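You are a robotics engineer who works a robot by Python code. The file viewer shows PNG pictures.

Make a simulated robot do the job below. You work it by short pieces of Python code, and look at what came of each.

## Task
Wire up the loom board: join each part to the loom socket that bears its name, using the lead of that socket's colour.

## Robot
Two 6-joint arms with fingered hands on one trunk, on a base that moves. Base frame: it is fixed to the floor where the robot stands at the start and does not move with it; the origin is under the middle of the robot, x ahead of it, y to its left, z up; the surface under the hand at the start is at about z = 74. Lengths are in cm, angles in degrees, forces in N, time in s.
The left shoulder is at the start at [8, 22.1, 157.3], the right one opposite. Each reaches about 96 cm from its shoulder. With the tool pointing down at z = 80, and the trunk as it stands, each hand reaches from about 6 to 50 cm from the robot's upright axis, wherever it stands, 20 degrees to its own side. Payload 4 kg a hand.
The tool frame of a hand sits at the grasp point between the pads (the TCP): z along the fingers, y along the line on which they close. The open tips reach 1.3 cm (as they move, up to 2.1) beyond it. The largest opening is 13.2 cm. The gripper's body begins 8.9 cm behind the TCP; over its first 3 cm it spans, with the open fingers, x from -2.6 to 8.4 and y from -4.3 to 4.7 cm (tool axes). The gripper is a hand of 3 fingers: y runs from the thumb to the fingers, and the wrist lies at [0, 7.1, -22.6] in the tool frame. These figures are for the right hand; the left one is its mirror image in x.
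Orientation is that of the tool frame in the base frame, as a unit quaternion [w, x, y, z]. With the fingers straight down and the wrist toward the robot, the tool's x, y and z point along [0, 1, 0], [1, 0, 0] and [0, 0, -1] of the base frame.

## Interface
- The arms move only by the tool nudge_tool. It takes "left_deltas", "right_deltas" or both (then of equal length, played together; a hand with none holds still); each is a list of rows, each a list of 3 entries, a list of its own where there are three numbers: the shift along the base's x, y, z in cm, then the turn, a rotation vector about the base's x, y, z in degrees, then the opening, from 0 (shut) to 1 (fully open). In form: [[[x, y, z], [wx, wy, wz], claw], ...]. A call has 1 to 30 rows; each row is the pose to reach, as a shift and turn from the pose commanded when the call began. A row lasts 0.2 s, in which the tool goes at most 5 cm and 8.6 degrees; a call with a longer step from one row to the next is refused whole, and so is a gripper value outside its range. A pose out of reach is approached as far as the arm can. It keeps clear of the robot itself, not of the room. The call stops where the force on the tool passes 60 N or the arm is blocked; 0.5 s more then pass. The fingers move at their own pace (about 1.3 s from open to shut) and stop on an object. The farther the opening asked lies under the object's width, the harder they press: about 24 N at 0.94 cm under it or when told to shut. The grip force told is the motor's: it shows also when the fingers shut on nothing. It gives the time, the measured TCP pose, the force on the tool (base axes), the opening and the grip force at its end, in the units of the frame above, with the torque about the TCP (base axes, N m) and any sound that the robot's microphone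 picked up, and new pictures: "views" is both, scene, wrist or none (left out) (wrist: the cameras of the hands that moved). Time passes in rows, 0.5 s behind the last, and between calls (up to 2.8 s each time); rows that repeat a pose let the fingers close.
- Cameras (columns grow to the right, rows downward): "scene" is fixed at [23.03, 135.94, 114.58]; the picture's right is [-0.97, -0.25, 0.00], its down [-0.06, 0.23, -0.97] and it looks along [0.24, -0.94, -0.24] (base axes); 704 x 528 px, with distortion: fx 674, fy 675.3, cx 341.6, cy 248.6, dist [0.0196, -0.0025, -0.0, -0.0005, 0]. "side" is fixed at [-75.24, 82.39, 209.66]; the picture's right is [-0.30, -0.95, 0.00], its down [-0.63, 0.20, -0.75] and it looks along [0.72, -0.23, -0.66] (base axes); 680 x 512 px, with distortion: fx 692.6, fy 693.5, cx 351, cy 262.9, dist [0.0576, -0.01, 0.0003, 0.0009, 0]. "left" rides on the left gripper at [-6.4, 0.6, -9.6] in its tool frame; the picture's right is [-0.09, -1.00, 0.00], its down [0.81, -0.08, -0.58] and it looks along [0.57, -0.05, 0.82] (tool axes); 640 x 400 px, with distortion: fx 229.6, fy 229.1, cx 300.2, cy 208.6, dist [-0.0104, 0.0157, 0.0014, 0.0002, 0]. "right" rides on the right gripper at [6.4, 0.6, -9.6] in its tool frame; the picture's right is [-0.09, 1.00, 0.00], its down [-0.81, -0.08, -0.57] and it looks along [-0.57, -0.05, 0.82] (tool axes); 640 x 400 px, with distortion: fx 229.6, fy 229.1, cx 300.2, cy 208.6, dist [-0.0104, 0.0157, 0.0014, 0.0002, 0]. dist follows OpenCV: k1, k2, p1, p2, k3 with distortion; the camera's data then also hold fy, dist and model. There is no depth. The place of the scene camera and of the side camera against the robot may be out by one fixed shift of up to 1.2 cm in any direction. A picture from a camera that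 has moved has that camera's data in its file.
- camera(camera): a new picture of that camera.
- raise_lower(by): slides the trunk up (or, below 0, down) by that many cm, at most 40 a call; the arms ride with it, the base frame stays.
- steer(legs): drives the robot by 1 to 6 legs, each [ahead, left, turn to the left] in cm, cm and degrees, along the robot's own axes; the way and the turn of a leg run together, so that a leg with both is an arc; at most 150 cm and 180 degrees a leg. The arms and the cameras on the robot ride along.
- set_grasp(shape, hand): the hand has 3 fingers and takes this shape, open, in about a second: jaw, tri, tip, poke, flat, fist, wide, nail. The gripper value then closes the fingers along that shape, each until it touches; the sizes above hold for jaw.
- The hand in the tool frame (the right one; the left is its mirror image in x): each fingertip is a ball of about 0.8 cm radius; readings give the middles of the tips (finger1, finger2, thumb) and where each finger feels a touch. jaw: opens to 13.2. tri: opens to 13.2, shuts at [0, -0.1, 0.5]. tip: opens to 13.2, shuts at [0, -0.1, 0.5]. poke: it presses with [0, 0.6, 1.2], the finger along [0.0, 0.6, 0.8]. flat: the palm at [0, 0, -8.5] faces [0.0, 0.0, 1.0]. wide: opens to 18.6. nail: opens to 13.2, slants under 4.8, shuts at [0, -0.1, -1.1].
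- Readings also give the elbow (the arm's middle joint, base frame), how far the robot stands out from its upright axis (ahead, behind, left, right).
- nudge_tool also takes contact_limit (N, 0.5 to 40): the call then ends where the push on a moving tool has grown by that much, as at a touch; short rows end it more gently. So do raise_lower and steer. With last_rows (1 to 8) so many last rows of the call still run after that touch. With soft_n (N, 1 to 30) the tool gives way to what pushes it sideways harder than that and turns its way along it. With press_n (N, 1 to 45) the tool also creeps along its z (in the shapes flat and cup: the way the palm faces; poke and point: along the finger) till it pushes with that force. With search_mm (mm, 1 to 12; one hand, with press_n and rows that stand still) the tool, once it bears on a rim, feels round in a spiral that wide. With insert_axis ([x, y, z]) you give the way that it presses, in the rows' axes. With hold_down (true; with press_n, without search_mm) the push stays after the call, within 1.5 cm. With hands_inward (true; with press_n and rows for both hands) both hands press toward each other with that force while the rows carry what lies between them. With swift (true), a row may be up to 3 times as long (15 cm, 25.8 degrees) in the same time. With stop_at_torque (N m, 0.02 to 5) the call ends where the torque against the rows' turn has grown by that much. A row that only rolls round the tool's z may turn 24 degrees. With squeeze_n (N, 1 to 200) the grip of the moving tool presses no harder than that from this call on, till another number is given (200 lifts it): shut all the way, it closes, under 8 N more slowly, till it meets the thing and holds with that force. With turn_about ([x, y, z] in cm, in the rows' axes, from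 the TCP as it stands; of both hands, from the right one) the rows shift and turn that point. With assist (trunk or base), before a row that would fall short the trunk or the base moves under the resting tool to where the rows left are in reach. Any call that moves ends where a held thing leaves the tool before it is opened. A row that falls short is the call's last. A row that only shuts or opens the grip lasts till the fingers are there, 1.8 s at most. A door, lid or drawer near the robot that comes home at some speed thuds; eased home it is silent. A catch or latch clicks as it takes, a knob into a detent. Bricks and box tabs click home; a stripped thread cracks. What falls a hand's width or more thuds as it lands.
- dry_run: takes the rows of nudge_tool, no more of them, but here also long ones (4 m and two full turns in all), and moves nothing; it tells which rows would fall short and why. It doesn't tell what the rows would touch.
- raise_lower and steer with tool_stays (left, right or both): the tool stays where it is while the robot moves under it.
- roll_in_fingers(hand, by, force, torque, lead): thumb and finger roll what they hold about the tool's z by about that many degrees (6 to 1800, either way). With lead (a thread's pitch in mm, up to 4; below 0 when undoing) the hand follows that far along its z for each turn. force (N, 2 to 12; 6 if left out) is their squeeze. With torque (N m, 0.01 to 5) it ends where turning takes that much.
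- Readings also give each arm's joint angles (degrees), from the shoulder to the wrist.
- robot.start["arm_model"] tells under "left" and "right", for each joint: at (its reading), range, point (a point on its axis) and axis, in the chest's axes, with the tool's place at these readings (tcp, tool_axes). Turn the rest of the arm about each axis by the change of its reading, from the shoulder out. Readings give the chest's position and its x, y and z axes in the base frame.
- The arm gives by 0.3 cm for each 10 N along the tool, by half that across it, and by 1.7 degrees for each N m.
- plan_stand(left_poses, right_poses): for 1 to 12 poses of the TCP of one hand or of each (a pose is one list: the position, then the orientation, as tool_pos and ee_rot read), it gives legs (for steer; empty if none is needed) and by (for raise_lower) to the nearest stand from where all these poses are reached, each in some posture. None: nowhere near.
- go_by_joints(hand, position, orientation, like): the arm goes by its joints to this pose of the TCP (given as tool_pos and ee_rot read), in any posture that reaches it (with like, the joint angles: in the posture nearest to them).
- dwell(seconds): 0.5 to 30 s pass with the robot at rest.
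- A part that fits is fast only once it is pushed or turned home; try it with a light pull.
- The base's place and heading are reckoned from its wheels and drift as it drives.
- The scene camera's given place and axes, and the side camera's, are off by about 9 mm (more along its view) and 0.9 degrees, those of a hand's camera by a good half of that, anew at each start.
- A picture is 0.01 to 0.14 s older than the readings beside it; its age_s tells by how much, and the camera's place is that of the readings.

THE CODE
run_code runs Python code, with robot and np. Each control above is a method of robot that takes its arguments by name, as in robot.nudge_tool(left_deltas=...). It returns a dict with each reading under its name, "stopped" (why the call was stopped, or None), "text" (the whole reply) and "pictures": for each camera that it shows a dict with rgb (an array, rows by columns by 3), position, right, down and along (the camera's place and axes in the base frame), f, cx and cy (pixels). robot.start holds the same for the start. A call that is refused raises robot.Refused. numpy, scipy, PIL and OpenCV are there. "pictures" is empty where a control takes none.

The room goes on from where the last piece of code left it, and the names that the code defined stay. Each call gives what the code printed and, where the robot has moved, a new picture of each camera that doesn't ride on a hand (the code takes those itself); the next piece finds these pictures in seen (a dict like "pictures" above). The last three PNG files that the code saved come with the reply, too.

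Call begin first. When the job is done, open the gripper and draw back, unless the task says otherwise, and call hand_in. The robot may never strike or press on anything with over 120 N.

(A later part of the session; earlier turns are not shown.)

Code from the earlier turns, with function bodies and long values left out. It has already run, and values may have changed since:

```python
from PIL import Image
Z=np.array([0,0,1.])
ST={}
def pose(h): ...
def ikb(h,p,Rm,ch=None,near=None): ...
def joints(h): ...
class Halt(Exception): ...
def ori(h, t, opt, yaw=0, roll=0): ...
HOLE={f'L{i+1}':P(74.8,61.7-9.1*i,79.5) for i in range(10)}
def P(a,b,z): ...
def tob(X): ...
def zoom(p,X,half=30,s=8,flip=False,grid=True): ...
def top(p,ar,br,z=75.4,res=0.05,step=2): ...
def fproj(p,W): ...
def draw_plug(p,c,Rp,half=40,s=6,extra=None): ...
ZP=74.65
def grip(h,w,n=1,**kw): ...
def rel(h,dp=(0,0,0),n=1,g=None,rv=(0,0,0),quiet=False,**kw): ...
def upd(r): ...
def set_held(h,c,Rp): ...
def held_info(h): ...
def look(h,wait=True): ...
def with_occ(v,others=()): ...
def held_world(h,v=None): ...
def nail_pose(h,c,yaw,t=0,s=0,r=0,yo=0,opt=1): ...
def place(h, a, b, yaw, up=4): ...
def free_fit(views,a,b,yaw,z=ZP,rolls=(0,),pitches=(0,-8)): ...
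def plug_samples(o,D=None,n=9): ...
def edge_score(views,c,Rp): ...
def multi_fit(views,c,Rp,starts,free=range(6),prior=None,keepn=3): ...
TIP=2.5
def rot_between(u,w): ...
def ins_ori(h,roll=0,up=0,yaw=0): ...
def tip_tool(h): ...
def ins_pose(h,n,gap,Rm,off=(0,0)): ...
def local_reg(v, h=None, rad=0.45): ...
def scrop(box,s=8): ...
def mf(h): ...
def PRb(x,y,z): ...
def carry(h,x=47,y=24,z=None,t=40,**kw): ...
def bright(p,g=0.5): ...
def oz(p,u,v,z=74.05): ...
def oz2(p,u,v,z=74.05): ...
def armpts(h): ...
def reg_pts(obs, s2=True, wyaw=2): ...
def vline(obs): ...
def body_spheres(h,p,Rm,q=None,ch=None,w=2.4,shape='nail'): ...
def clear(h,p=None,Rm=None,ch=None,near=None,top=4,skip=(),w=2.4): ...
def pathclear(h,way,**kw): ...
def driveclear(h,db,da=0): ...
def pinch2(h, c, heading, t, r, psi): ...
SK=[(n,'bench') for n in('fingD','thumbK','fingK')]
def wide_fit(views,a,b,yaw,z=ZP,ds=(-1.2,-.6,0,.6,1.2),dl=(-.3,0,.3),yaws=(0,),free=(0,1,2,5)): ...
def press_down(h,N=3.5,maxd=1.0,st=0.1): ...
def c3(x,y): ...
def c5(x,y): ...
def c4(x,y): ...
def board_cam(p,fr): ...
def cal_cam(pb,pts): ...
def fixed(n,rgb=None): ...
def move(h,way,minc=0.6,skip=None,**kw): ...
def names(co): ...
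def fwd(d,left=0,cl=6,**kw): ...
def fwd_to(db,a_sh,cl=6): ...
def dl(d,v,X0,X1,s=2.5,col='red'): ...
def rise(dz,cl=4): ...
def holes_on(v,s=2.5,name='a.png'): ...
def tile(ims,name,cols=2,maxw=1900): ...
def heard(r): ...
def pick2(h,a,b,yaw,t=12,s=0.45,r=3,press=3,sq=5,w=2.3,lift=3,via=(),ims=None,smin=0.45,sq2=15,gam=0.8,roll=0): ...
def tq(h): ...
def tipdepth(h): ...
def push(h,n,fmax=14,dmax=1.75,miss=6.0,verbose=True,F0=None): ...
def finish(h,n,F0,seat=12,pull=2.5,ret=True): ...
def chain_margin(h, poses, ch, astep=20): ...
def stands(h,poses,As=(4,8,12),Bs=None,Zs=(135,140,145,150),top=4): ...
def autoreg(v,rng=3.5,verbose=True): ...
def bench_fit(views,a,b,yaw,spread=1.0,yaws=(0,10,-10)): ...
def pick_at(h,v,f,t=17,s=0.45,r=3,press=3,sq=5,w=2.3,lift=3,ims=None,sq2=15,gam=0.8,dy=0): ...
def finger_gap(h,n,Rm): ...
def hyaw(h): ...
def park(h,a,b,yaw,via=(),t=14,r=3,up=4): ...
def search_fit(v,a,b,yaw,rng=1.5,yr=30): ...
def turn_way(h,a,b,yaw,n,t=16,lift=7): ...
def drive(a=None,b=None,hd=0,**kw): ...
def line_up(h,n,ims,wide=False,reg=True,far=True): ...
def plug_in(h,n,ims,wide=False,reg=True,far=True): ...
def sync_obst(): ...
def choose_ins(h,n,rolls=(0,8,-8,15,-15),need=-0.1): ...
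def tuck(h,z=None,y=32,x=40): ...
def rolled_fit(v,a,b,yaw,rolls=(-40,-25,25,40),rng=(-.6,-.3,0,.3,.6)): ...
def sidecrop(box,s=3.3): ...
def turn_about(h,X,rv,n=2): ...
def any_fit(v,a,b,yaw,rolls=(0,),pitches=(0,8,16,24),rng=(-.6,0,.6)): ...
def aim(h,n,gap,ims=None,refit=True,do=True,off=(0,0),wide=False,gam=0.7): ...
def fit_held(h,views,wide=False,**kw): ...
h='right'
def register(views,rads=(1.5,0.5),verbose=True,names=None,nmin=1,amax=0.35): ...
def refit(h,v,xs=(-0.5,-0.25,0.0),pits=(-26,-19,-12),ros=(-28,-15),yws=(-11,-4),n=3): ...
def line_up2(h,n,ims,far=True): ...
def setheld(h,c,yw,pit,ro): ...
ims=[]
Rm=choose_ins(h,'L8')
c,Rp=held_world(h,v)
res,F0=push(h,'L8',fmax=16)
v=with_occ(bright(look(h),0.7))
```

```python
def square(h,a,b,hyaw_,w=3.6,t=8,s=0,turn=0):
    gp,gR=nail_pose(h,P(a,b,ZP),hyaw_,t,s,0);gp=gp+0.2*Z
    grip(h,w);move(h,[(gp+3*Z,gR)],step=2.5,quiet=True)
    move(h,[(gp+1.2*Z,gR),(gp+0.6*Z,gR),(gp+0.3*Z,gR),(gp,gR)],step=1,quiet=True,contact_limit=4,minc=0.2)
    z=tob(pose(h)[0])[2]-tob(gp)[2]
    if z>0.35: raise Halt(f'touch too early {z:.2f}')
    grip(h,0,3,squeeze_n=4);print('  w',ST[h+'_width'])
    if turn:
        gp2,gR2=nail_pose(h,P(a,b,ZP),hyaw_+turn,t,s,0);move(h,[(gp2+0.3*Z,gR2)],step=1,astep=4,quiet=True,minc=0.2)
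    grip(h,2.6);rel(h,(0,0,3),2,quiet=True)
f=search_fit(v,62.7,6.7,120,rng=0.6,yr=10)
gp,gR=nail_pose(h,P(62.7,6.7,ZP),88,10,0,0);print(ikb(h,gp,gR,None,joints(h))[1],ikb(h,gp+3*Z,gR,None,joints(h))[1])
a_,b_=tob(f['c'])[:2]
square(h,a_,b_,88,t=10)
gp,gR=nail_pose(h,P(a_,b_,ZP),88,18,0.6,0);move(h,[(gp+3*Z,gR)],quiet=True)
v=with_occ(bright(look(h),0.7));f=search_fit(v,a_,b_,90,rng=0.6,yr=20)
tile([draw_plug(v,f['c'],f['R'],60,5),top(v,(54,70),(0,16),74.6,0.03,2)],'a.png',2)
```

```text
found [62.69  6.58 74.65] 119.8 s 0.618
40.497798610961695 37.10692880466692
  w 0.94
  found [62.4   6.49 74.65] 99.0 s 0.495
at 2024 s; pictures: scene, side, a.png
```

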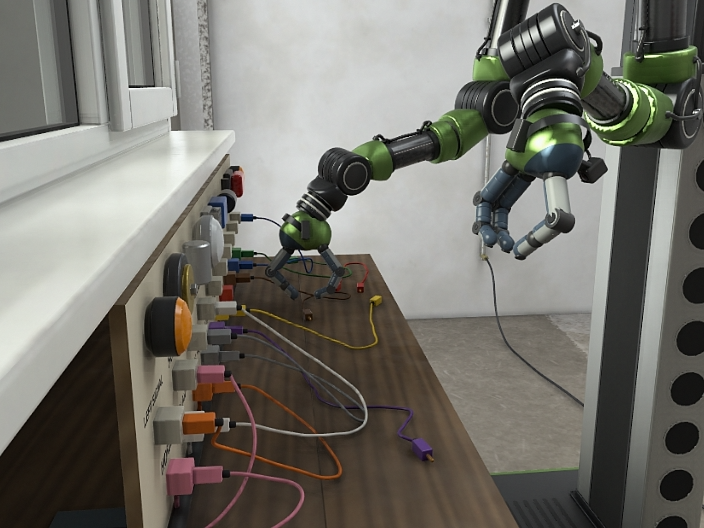

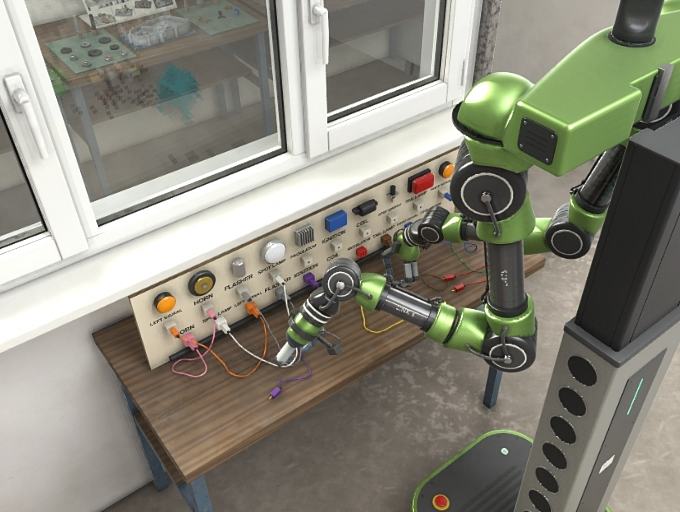

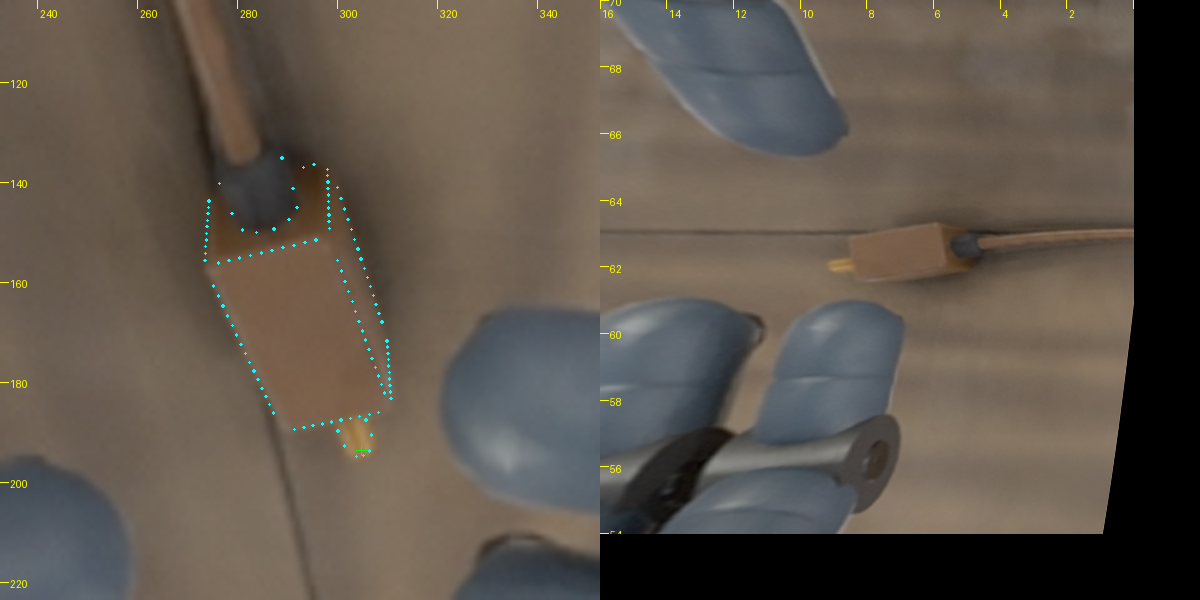

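```python
mg={}
for dy in (0,-3,-6):
    gp,gR=nail_pose(h,f['c'],f['yaw']+dy,18,0.6,0);mg[dy]=min(ikb(h,gp,gR,None,joints(h))[1],ikb(h,gp+3*Z,gR,None,joints(h))[1])
print(mg)
dy=next((d for d in (0,-3,-6) if mg[d]>7),None)
ims=[]
if dy is not None:
    grip(h,2.4)
    try: f=pick_at(h,v,f,t=18,s=0.6,r=0,w=2.4,ims=ims,gam=0.65,dy=dy)
    finally: tile(ims,'a.png',3)
```

```text
{0: np.float64(5.838398731584306), -3: np.float64(12.843503976363365), -6: np.float64(19.807890851909633)}
  z plan 74.20 74.22 74.18 74.02 w 0.9
  expect c_tool [-0.25 -0.14 -0.54] yaw 0.4 pin-up -18.0 roll 0.0 tip_tool [-2.63 -0.12  0.24]
   tips [[1.15, 1.2, -1.03], [-1.25, 1.13, -1.01], [-0.07, -1.14, -1.33]] touch [[0.98, 0.7, -0.79], [-0.97, 0.65, -0.45], [-0.1, -0.58, -0.82]] w 0.64 gf 15.0
  held c_tool [-0.44 -0.06 -0.23] yaw -11.6 pin-up -20.6 roll -24.4 tip_tool [-2.73 -0.53  0.65] s 0.483
at 2033 s; pictures: scene, side, a.png
```

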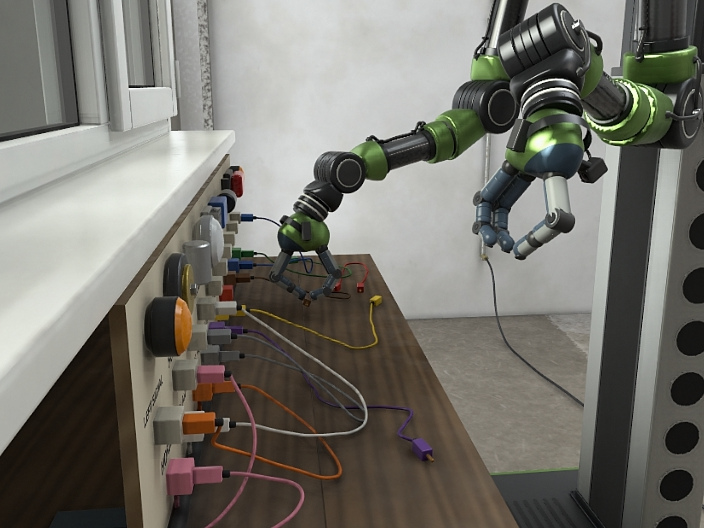

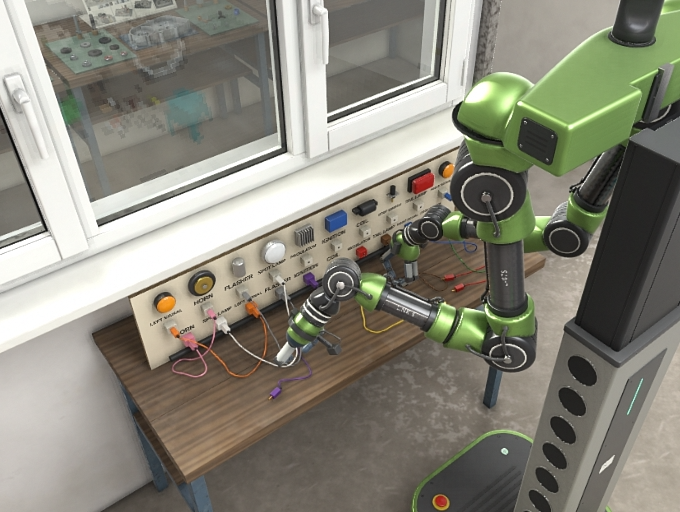

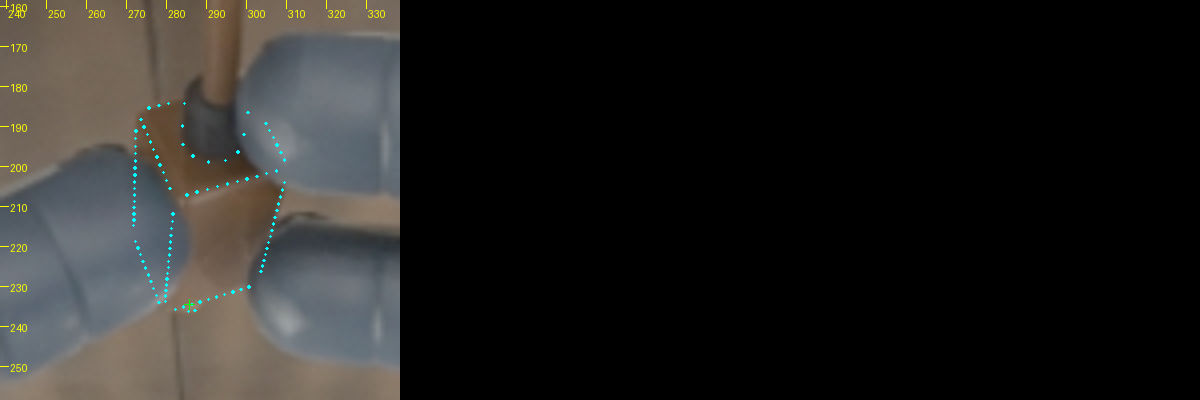

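```python
move(h,[(P(61,5,83),ori(h,19,1,80)),(P(60,-2,91),ori(h,24,1,45)),(P(62,-12,92),ori(h,24,1,15))],step=2,astep=6,quiet=True)
setheld(h,(-0.29,-0.03,-0.42),-12,-21.5,-25)
move(h,[(P(65,-14,88.7),ins_ori(h,0,0))],step=2,astep=6,quiet=True)
ims=[]
try: e=line_up2(h,'U9',ims);v=with_occ(bright(look(h),0.6));fit_held(h,[v],keep=False);c,Rp=held_world(h,v);ims.append(draw_plug(v,c,Rp,55,5,[HOLE['U9']]))
finally: tile(ims+[scrop((220,205,270,245),13)],'a.png',2)
```

```text
c_tool [-0.29 -0.03 -0.42] yaw -12.0 pin-up -21.5 roll -25.0 tip_tool [-2.57 -0.51  0.5 ]
  ins: clear 0.2 up 0.0 roll 8 margin 44 finger 0.07
  holes ['U9'] shift [ 0.03 -0.03  0.09] res 0.1
  hole-tip [ 3.    0.1  -0.13] plug ypr [ -0.05   0.08 -12.59]
  holes ['U9'] shift [0.03 0.01 0.08] res 0.1
  hole-tip [ 1.87 -0.01 -0.07] plug ypr [ -0.04  -0.   -12.61]
  held c_tool [-0.32 -0.07 -0.36] yaw -12.2 pin-up -20.2 roll -33.4 tip_tool [-2.61 -0.57  0.5 ] s 0.452
at 2043 s; pictures: scene, side, a.png
```

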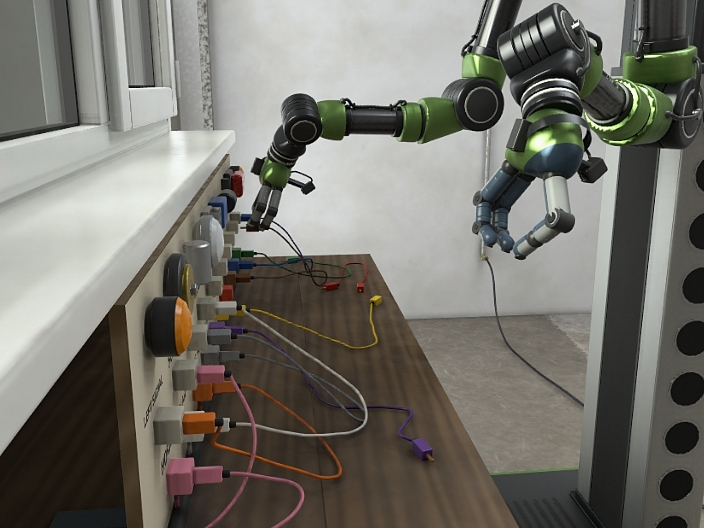

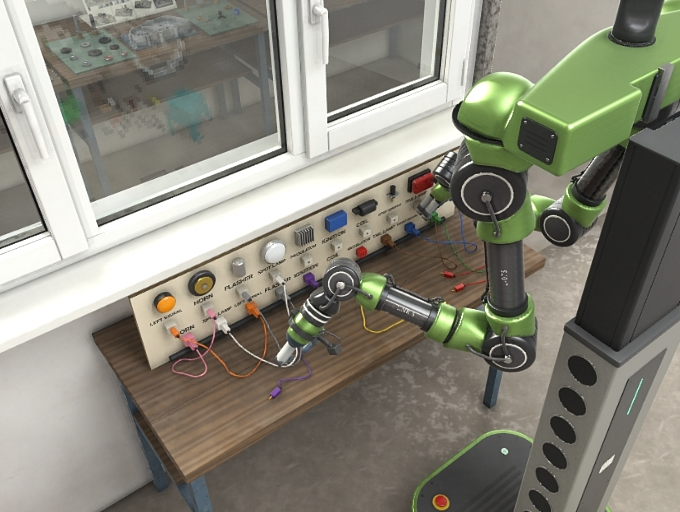

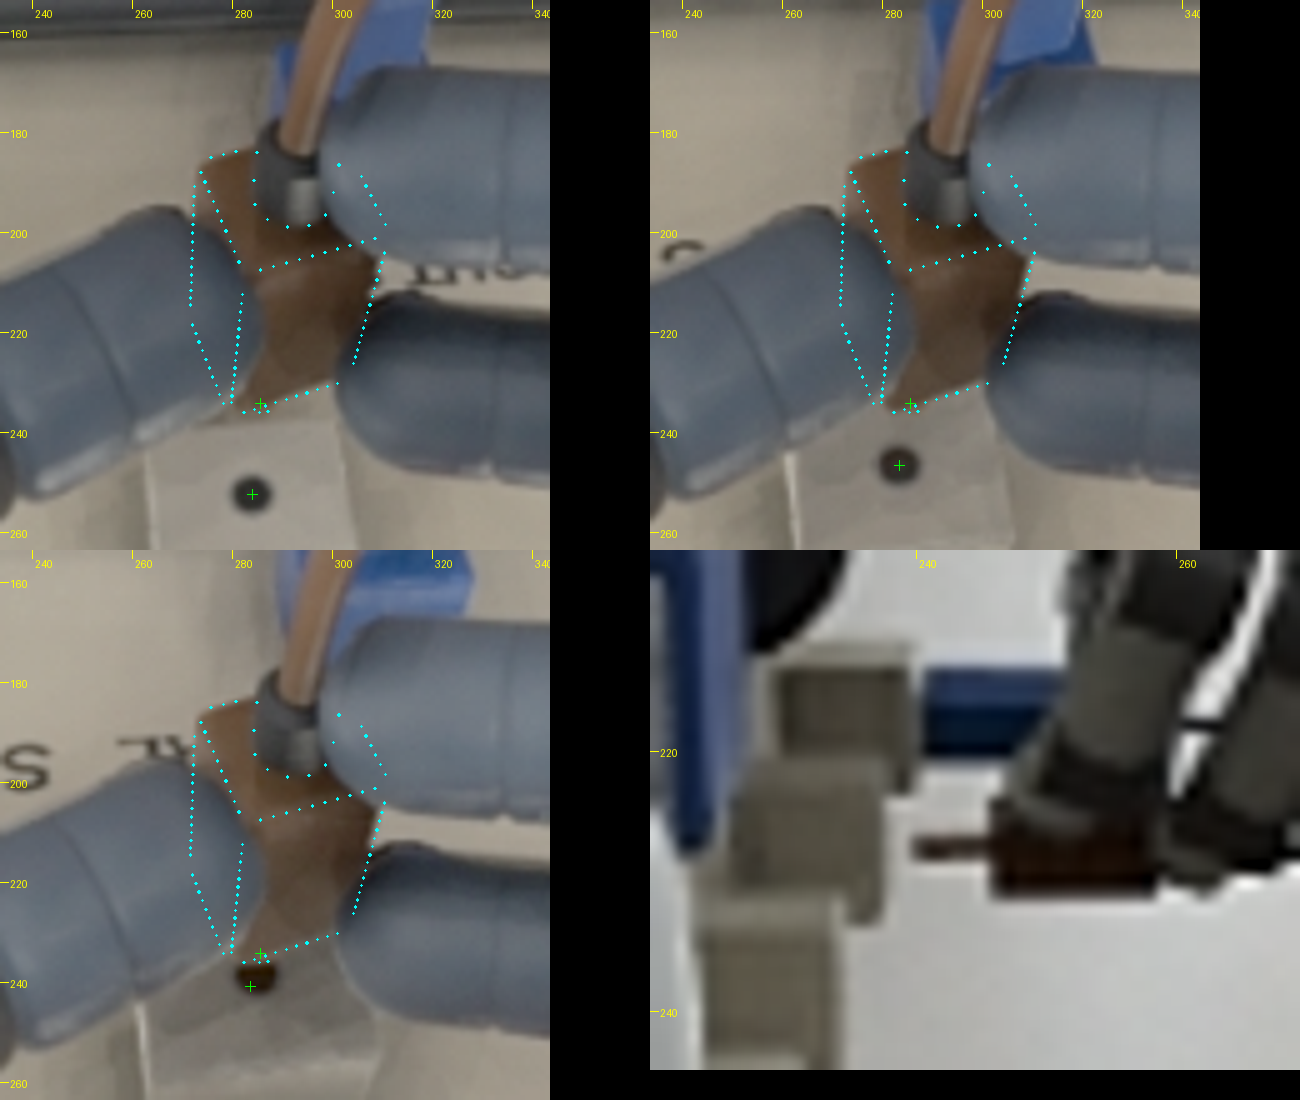

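```python
res,F0=push(h,'U9',fmax=16);print(res)
if res=='home': finish(h,'U9',F0)
v=bright(look(h),0.8);tile([zoom(v,HOLE['U9'],55,6),scrop((220,190,400,350),5)],'a.png',2)
```

```text
d -0.17 F [ 0.5  0.2 -0.1] T [-0.02 -0.03 -0.03] 
d 0.00 F [-0.2 -0.4  0.4] T [ 0.01 -0.03 -0.02] 
d 0.11 F [-0.1 -0.3  1. ] T [-0.02 -0.06  0.  ] 
d 0.23 F [-1.  -0.2  1.3] T [-0.02 -0.04 -0.04] 
d 0.22 F [-2.5 -1.   0.7] T [ 0.   -0.02 -0.04] 
d 0.43 F [-3.5 -0.9  1.6] T [-0.02 -0.06 -0.04] 
d 0.54 F [-3.7 -0.7  1.6] T [ 0.01 -0.09 -0.05] 
d 0.67 F [-6.  -0.4  2.3] T [-0.04 -0.05 -0.07] 
d 0.70 F [-7.  -0.2  2.6] T [-0.   -0.1  -0.01] 
d 0.70 F [-8.4  0.2  1.6] T [-0.02 -0.09  0.02] 
d 0.85 F [-10.5  -0.1   3.2] T [-0.01 -0.1   0.03] 
d 1.03 F [-9.1  0.   3.4] T [-0.04 -0.11  0.  ] 
d 1.20 F [-8.6 -0.2  3.3] T [ 0.01 -0.09 -0.03] heard: snap
home
  seat d 1.24 F [-13.7   0.2   3.8]; pull d 1.24 F [ 4.9 -1.7  2.1]
at 2071 s; pictures: scene, side, a.png
```

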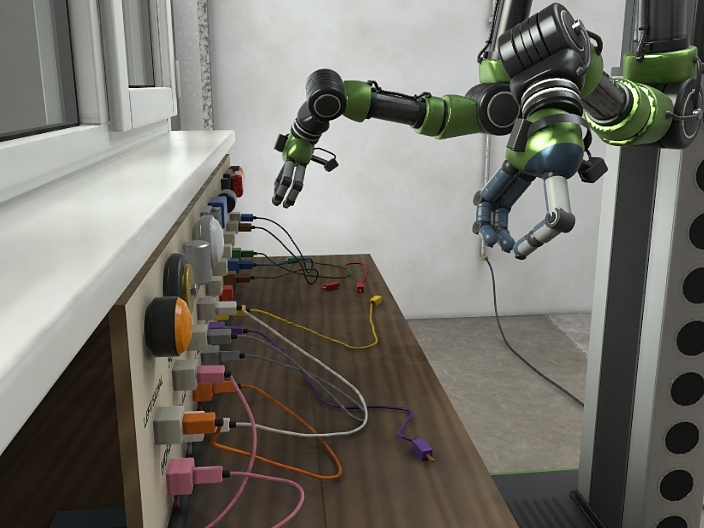

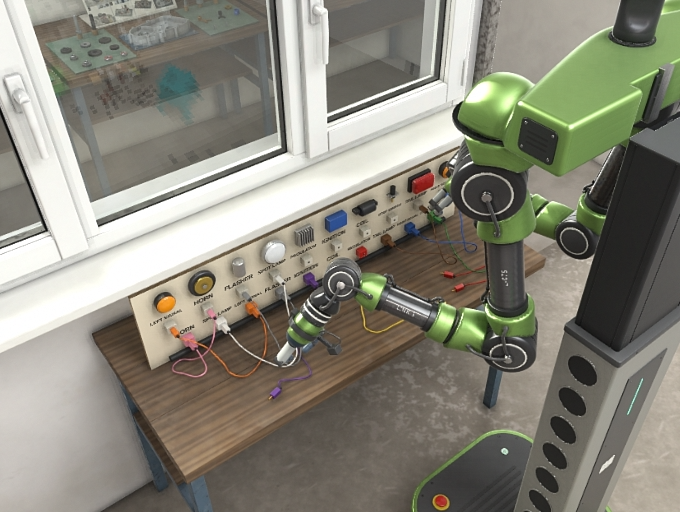

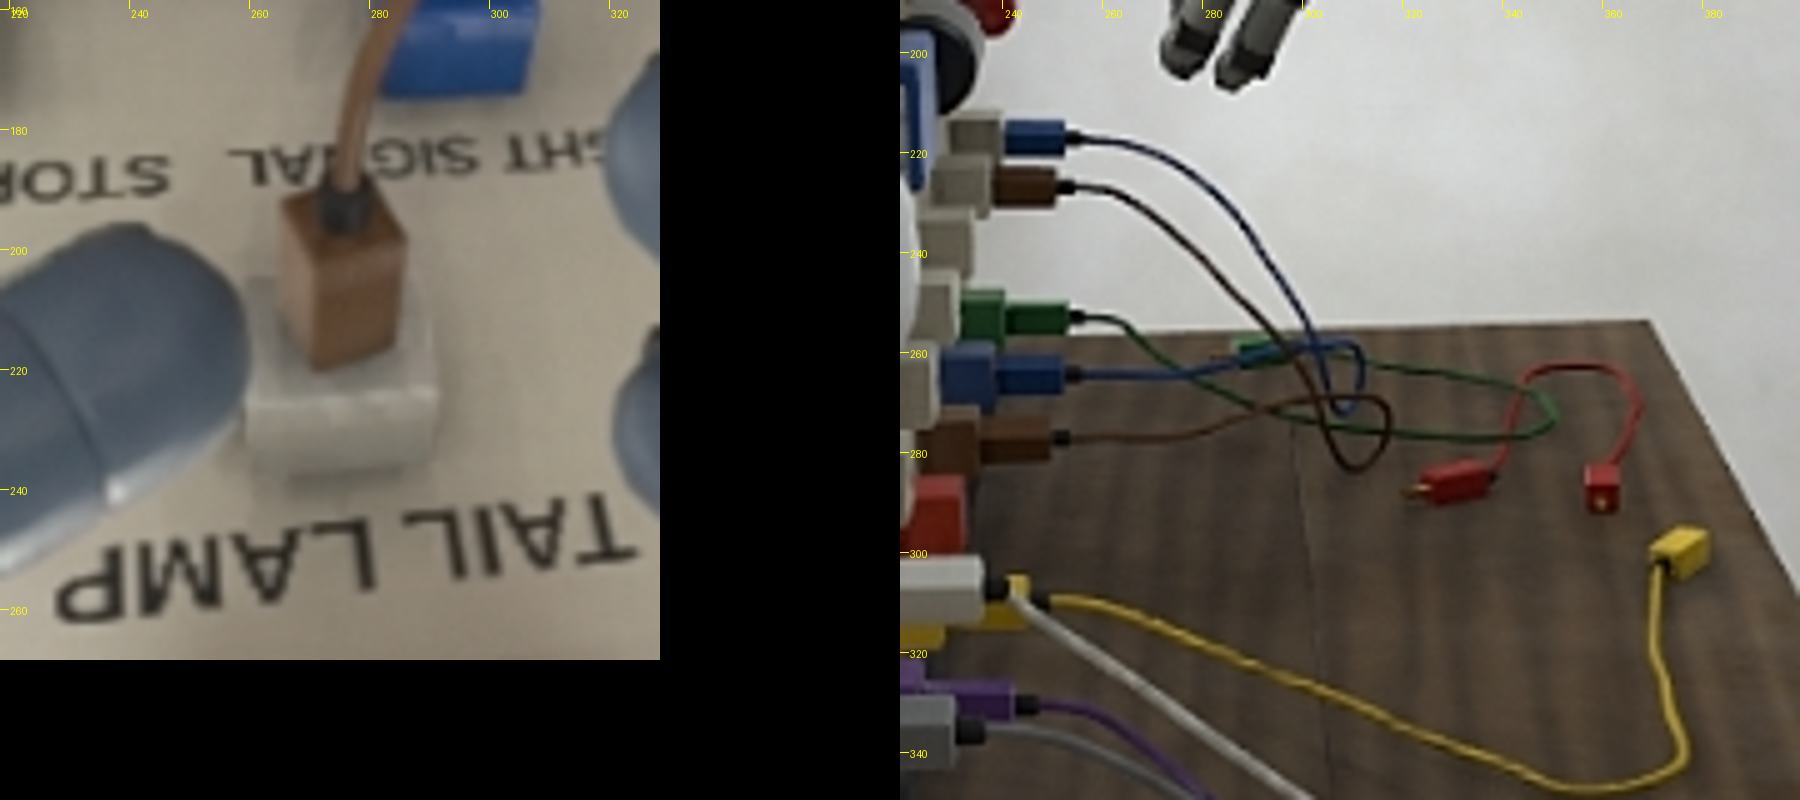

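```python
sync_obst()
move(h,[(P(60,-16,95),ori(h,22,1,0)),(P(53,-22,96),ori(h,20,1,0))],step=3,quiet=True)
v=with_occ(bright(look(h),0.7))
tile([top(v,(44,76),(-40,6),74.6,0.035,2)],'a.png',1)
print(stands(h,turn_way(h,64.5,-31,15,'U8',t=18),As=(10,),Bs=(-20,-15,-10,-5,0,5,10),Zs=(146,),top=6))
```

```text
[(18.1, 10, 10.0, 146), (14.3, 10, 5.0, 146), (11.3, 10, 0.0, 146), (9.2, 10, -5.0, 146), (8.3, 10, -10.0, 146)]
at 2073 s; pictures: scene, side, a.png
```

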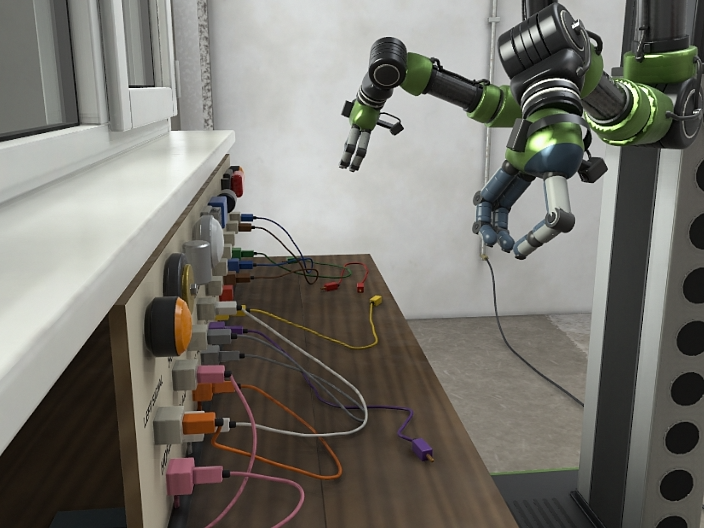

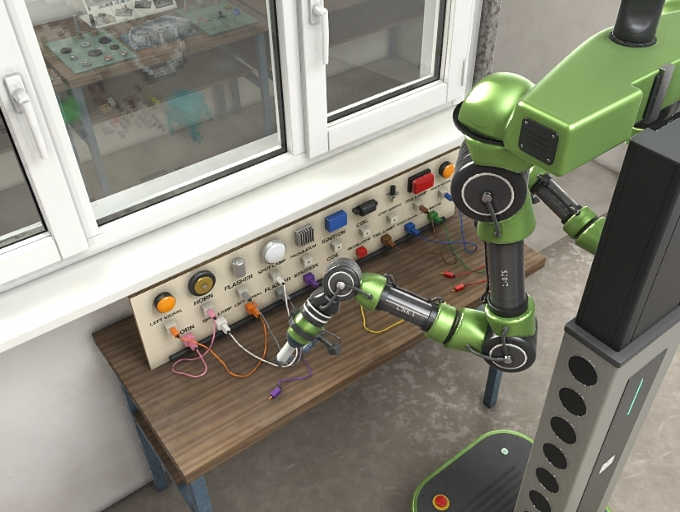

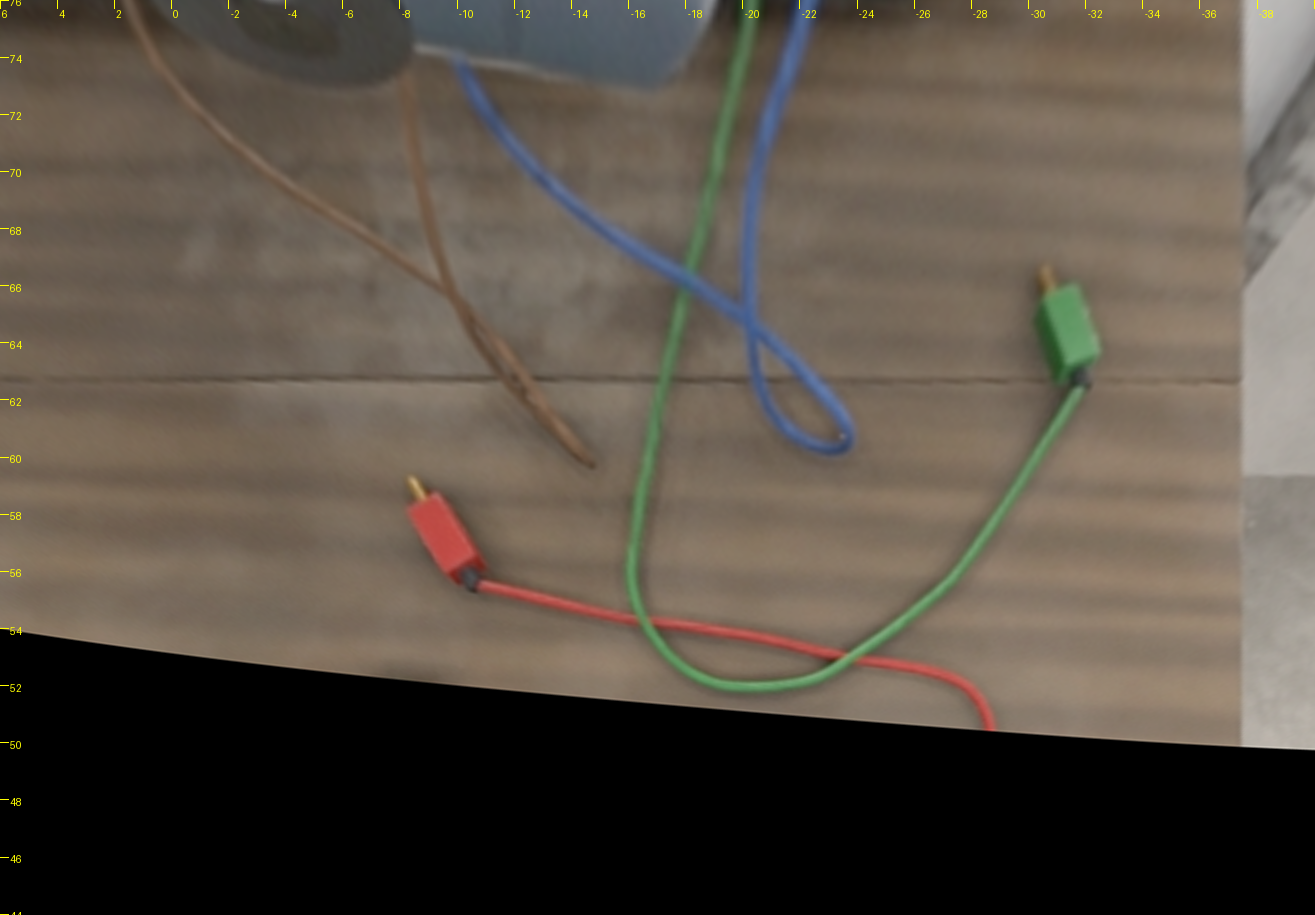

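```python
ims=[]
try: f=pick2(h,64.4,-31.3,17,t=18,s=0.6,r=0,ims=ims,smin=0.55,via=[(P(60,-32,88),ori(h,18,1,12))])
finally: tile(ims,'a.png',3)
```

```text
bench fit [ 64.24 -31.29  74.65] 18.4 s 0.678
  z plan 74.20 74.15 74.07 74.07 w 0.95
  expect c_tool [-0.23 -0.08 -0.53] yaw 0.0 pin-up -17.7 roll -0.1 tip_tool [-2.61 -0.08  0.23]
   tips [[1.22, 1.27, -1.09], [-1.28, 1.29, -1.06], [0.01, -1.22, -1.21]] touch [[0.91, 0.8, -1.05], [-0.94, 0.76, -0.8], [-0.07, -0.43, -1.11]] w 0.75 gf 10.7
  held c_tool [-0.21  0.07 -0.51] yaw -5.8 pin-up -17.5 roll -9.4 tip_tool [-2.58 -0.17  0.25] s 0.695
at 2085 s; pictures: scene, side, a.png
```

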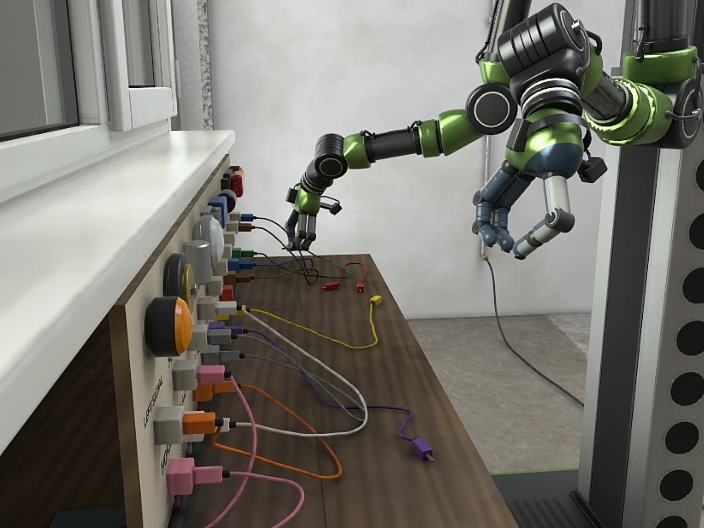

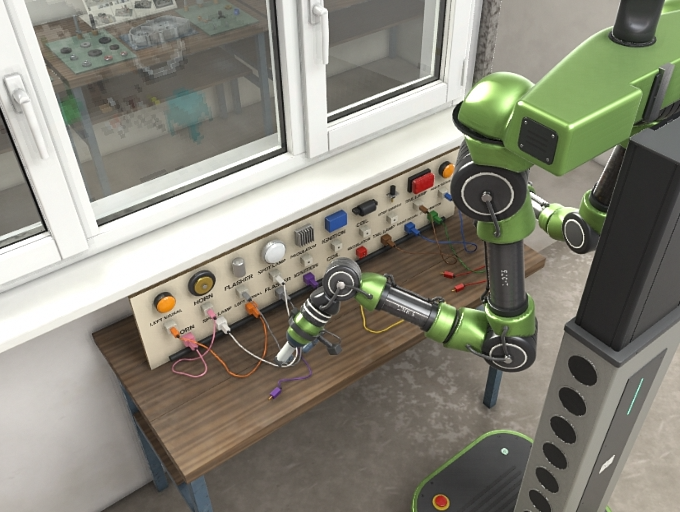

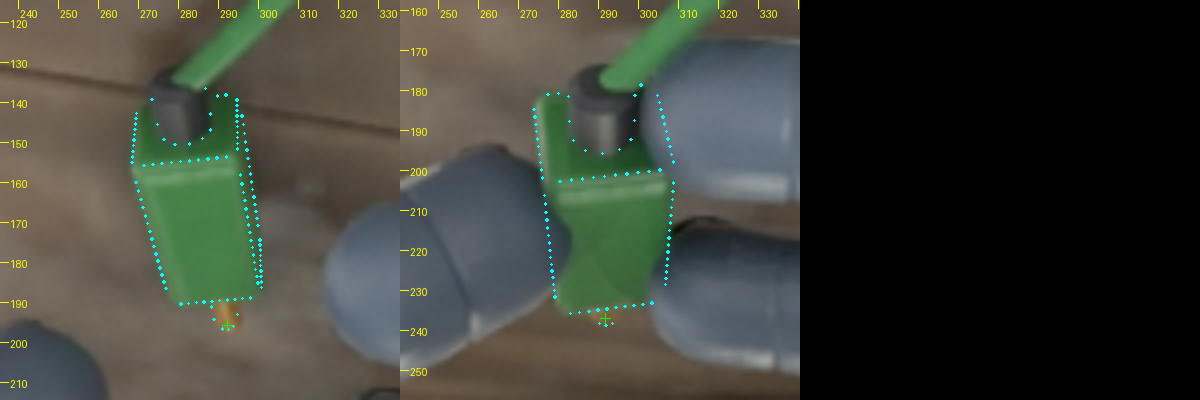

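```python
Rm=choose_ins(h,'U8')
F0=mf(h)
move(h,[(P(58,-32,81),ori(h,20,1,12)),(P(53,-26,86),ori(h,24,1,8)),(P(53,-13,88),ori(h,24,1,5)),(P(57,-4,89),ori(h,22,1,4))],step=1.6,astep=5,quiet=True)
im1=scrop((220,190,400,330),5)
move(h,[(P(65,-4,88.7),ins_ori(h,0,0))],step=1.2,astep=5,quiet=True)
upd(robot.dwell(seconds=0.7));print(mf(h)-F0)
v=with_occ(bright(look(h),0.7));f=fit_held(h,[v])
tile([im1,scrop((220,190,400,330),5),draw_plug(v,f['c'],f['R'],45,6),top(v,(48,76),(-26,6),74.6,0.05,2)],'a.png',2)
```

```text
ins: clear -0.1 up 3.0 roll 0 margin 31 finger -0.19
[-0.24  0.   -0.56]
  held c_tool [-0.28  0.09 -0.37] yaw -5.9 pin-up -18.7 roll -7.8 tip_tool [-2.64 -0.15  0.43] s 0.661
at 2094 s; pictures: scene, side, a.png
```

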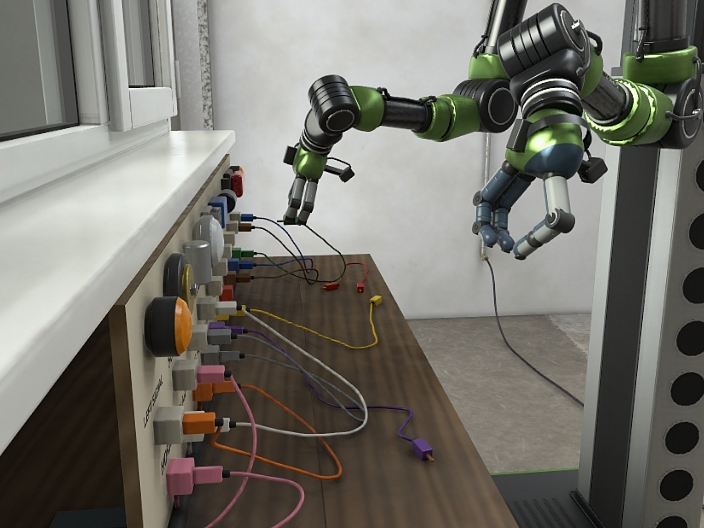

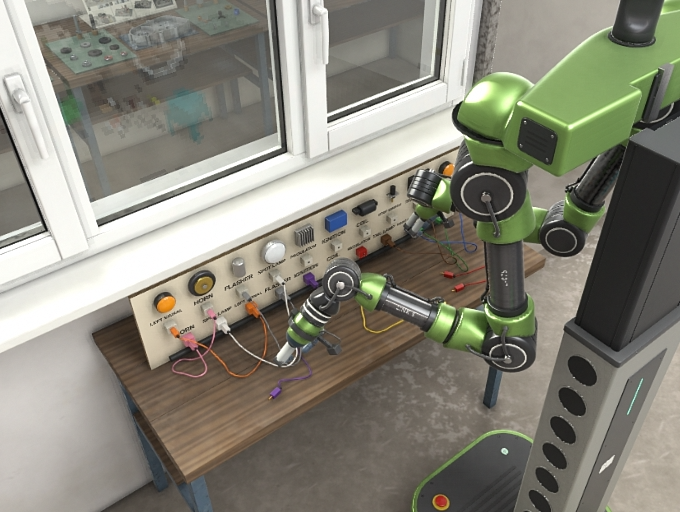

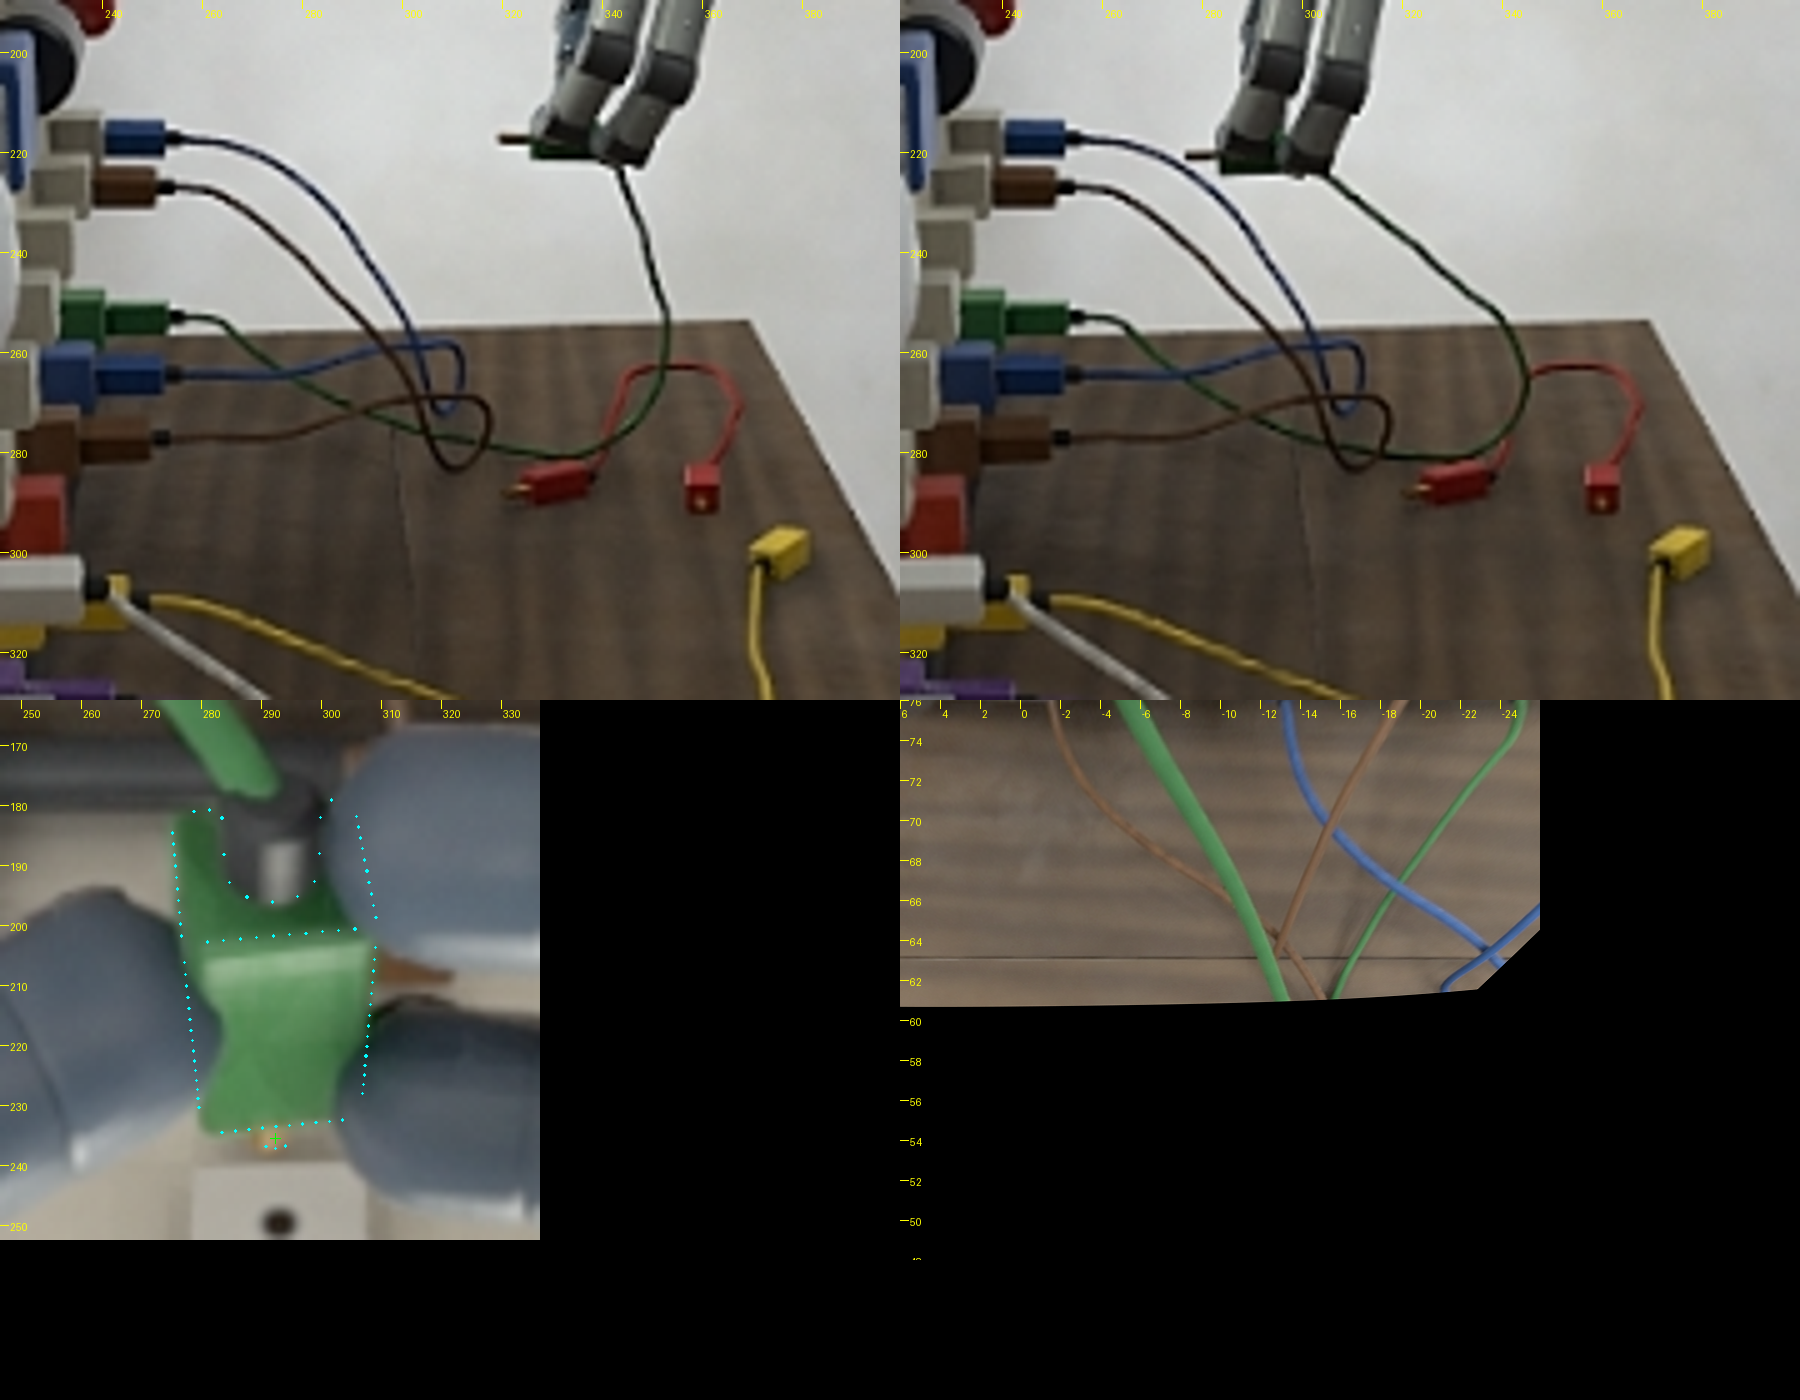

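```python
for up in (0,1.5,3):
    R_=ins_ori(h,0,up);p,_=ins_pose(h,'U8',-1.2,R_);print(up,clear(h,p,R_,skip=SK,top=6))
R_=ins_ori(h,0,0);p,_=ins_pose(h,'U8',-1.2,R_);q,m=ikb(h,p,R_,None,joints(h))
for n_,x,r_ in body_spheres(h,p,R_,q,None,2.4):
    X=tob(x)
    if X[0]+r_>73 and X[2]>88: print(n_,X.round(1),r_)
Image.fromarray(v['rgb']).resize((1280,800)).save('b.png')
tile([sidecrop((350,165,450,235),10)],'a.png',1)
```

```text
0 [(('fingK', 'parts'), -0.3), (('thumbK', 'parts'), 0.0), (('prox', 'parts'), 0.3), (('fingD', 'socks'), 0.3), (('plate', 'parts'), 0.4), (('palm', 'parts'), 0.6)]
1.5 [(('fingK', 'parts'), -0.2), (('thumbK', 'parts'), 0.2), (('fingD', 'socks'), 0.3), (('prox', 'parts'), 0.4), (('plate', 'parts'), 0.7), (('palm', 'parts'), 0.9)]
3 [(('fingK', 'parts'), -0.0), (('thumbK', 'parts'), 0.3), (('fingD', 'socks'), 0.3), (('prox', 'parts'), 0.6), (('plate', 'parts'), 1.0), (('palm', 'parts'), 1.1)]
thumbK [72.7 -9.9 89.8] 1.35
fingK [72.7  1.2 90.4] 1.3
prox [72.1 -0.  92.5] 1.1
plate [72.1 -3.2 98.5] 1.0
at 2094 s; pictures: b.png, a.png
```

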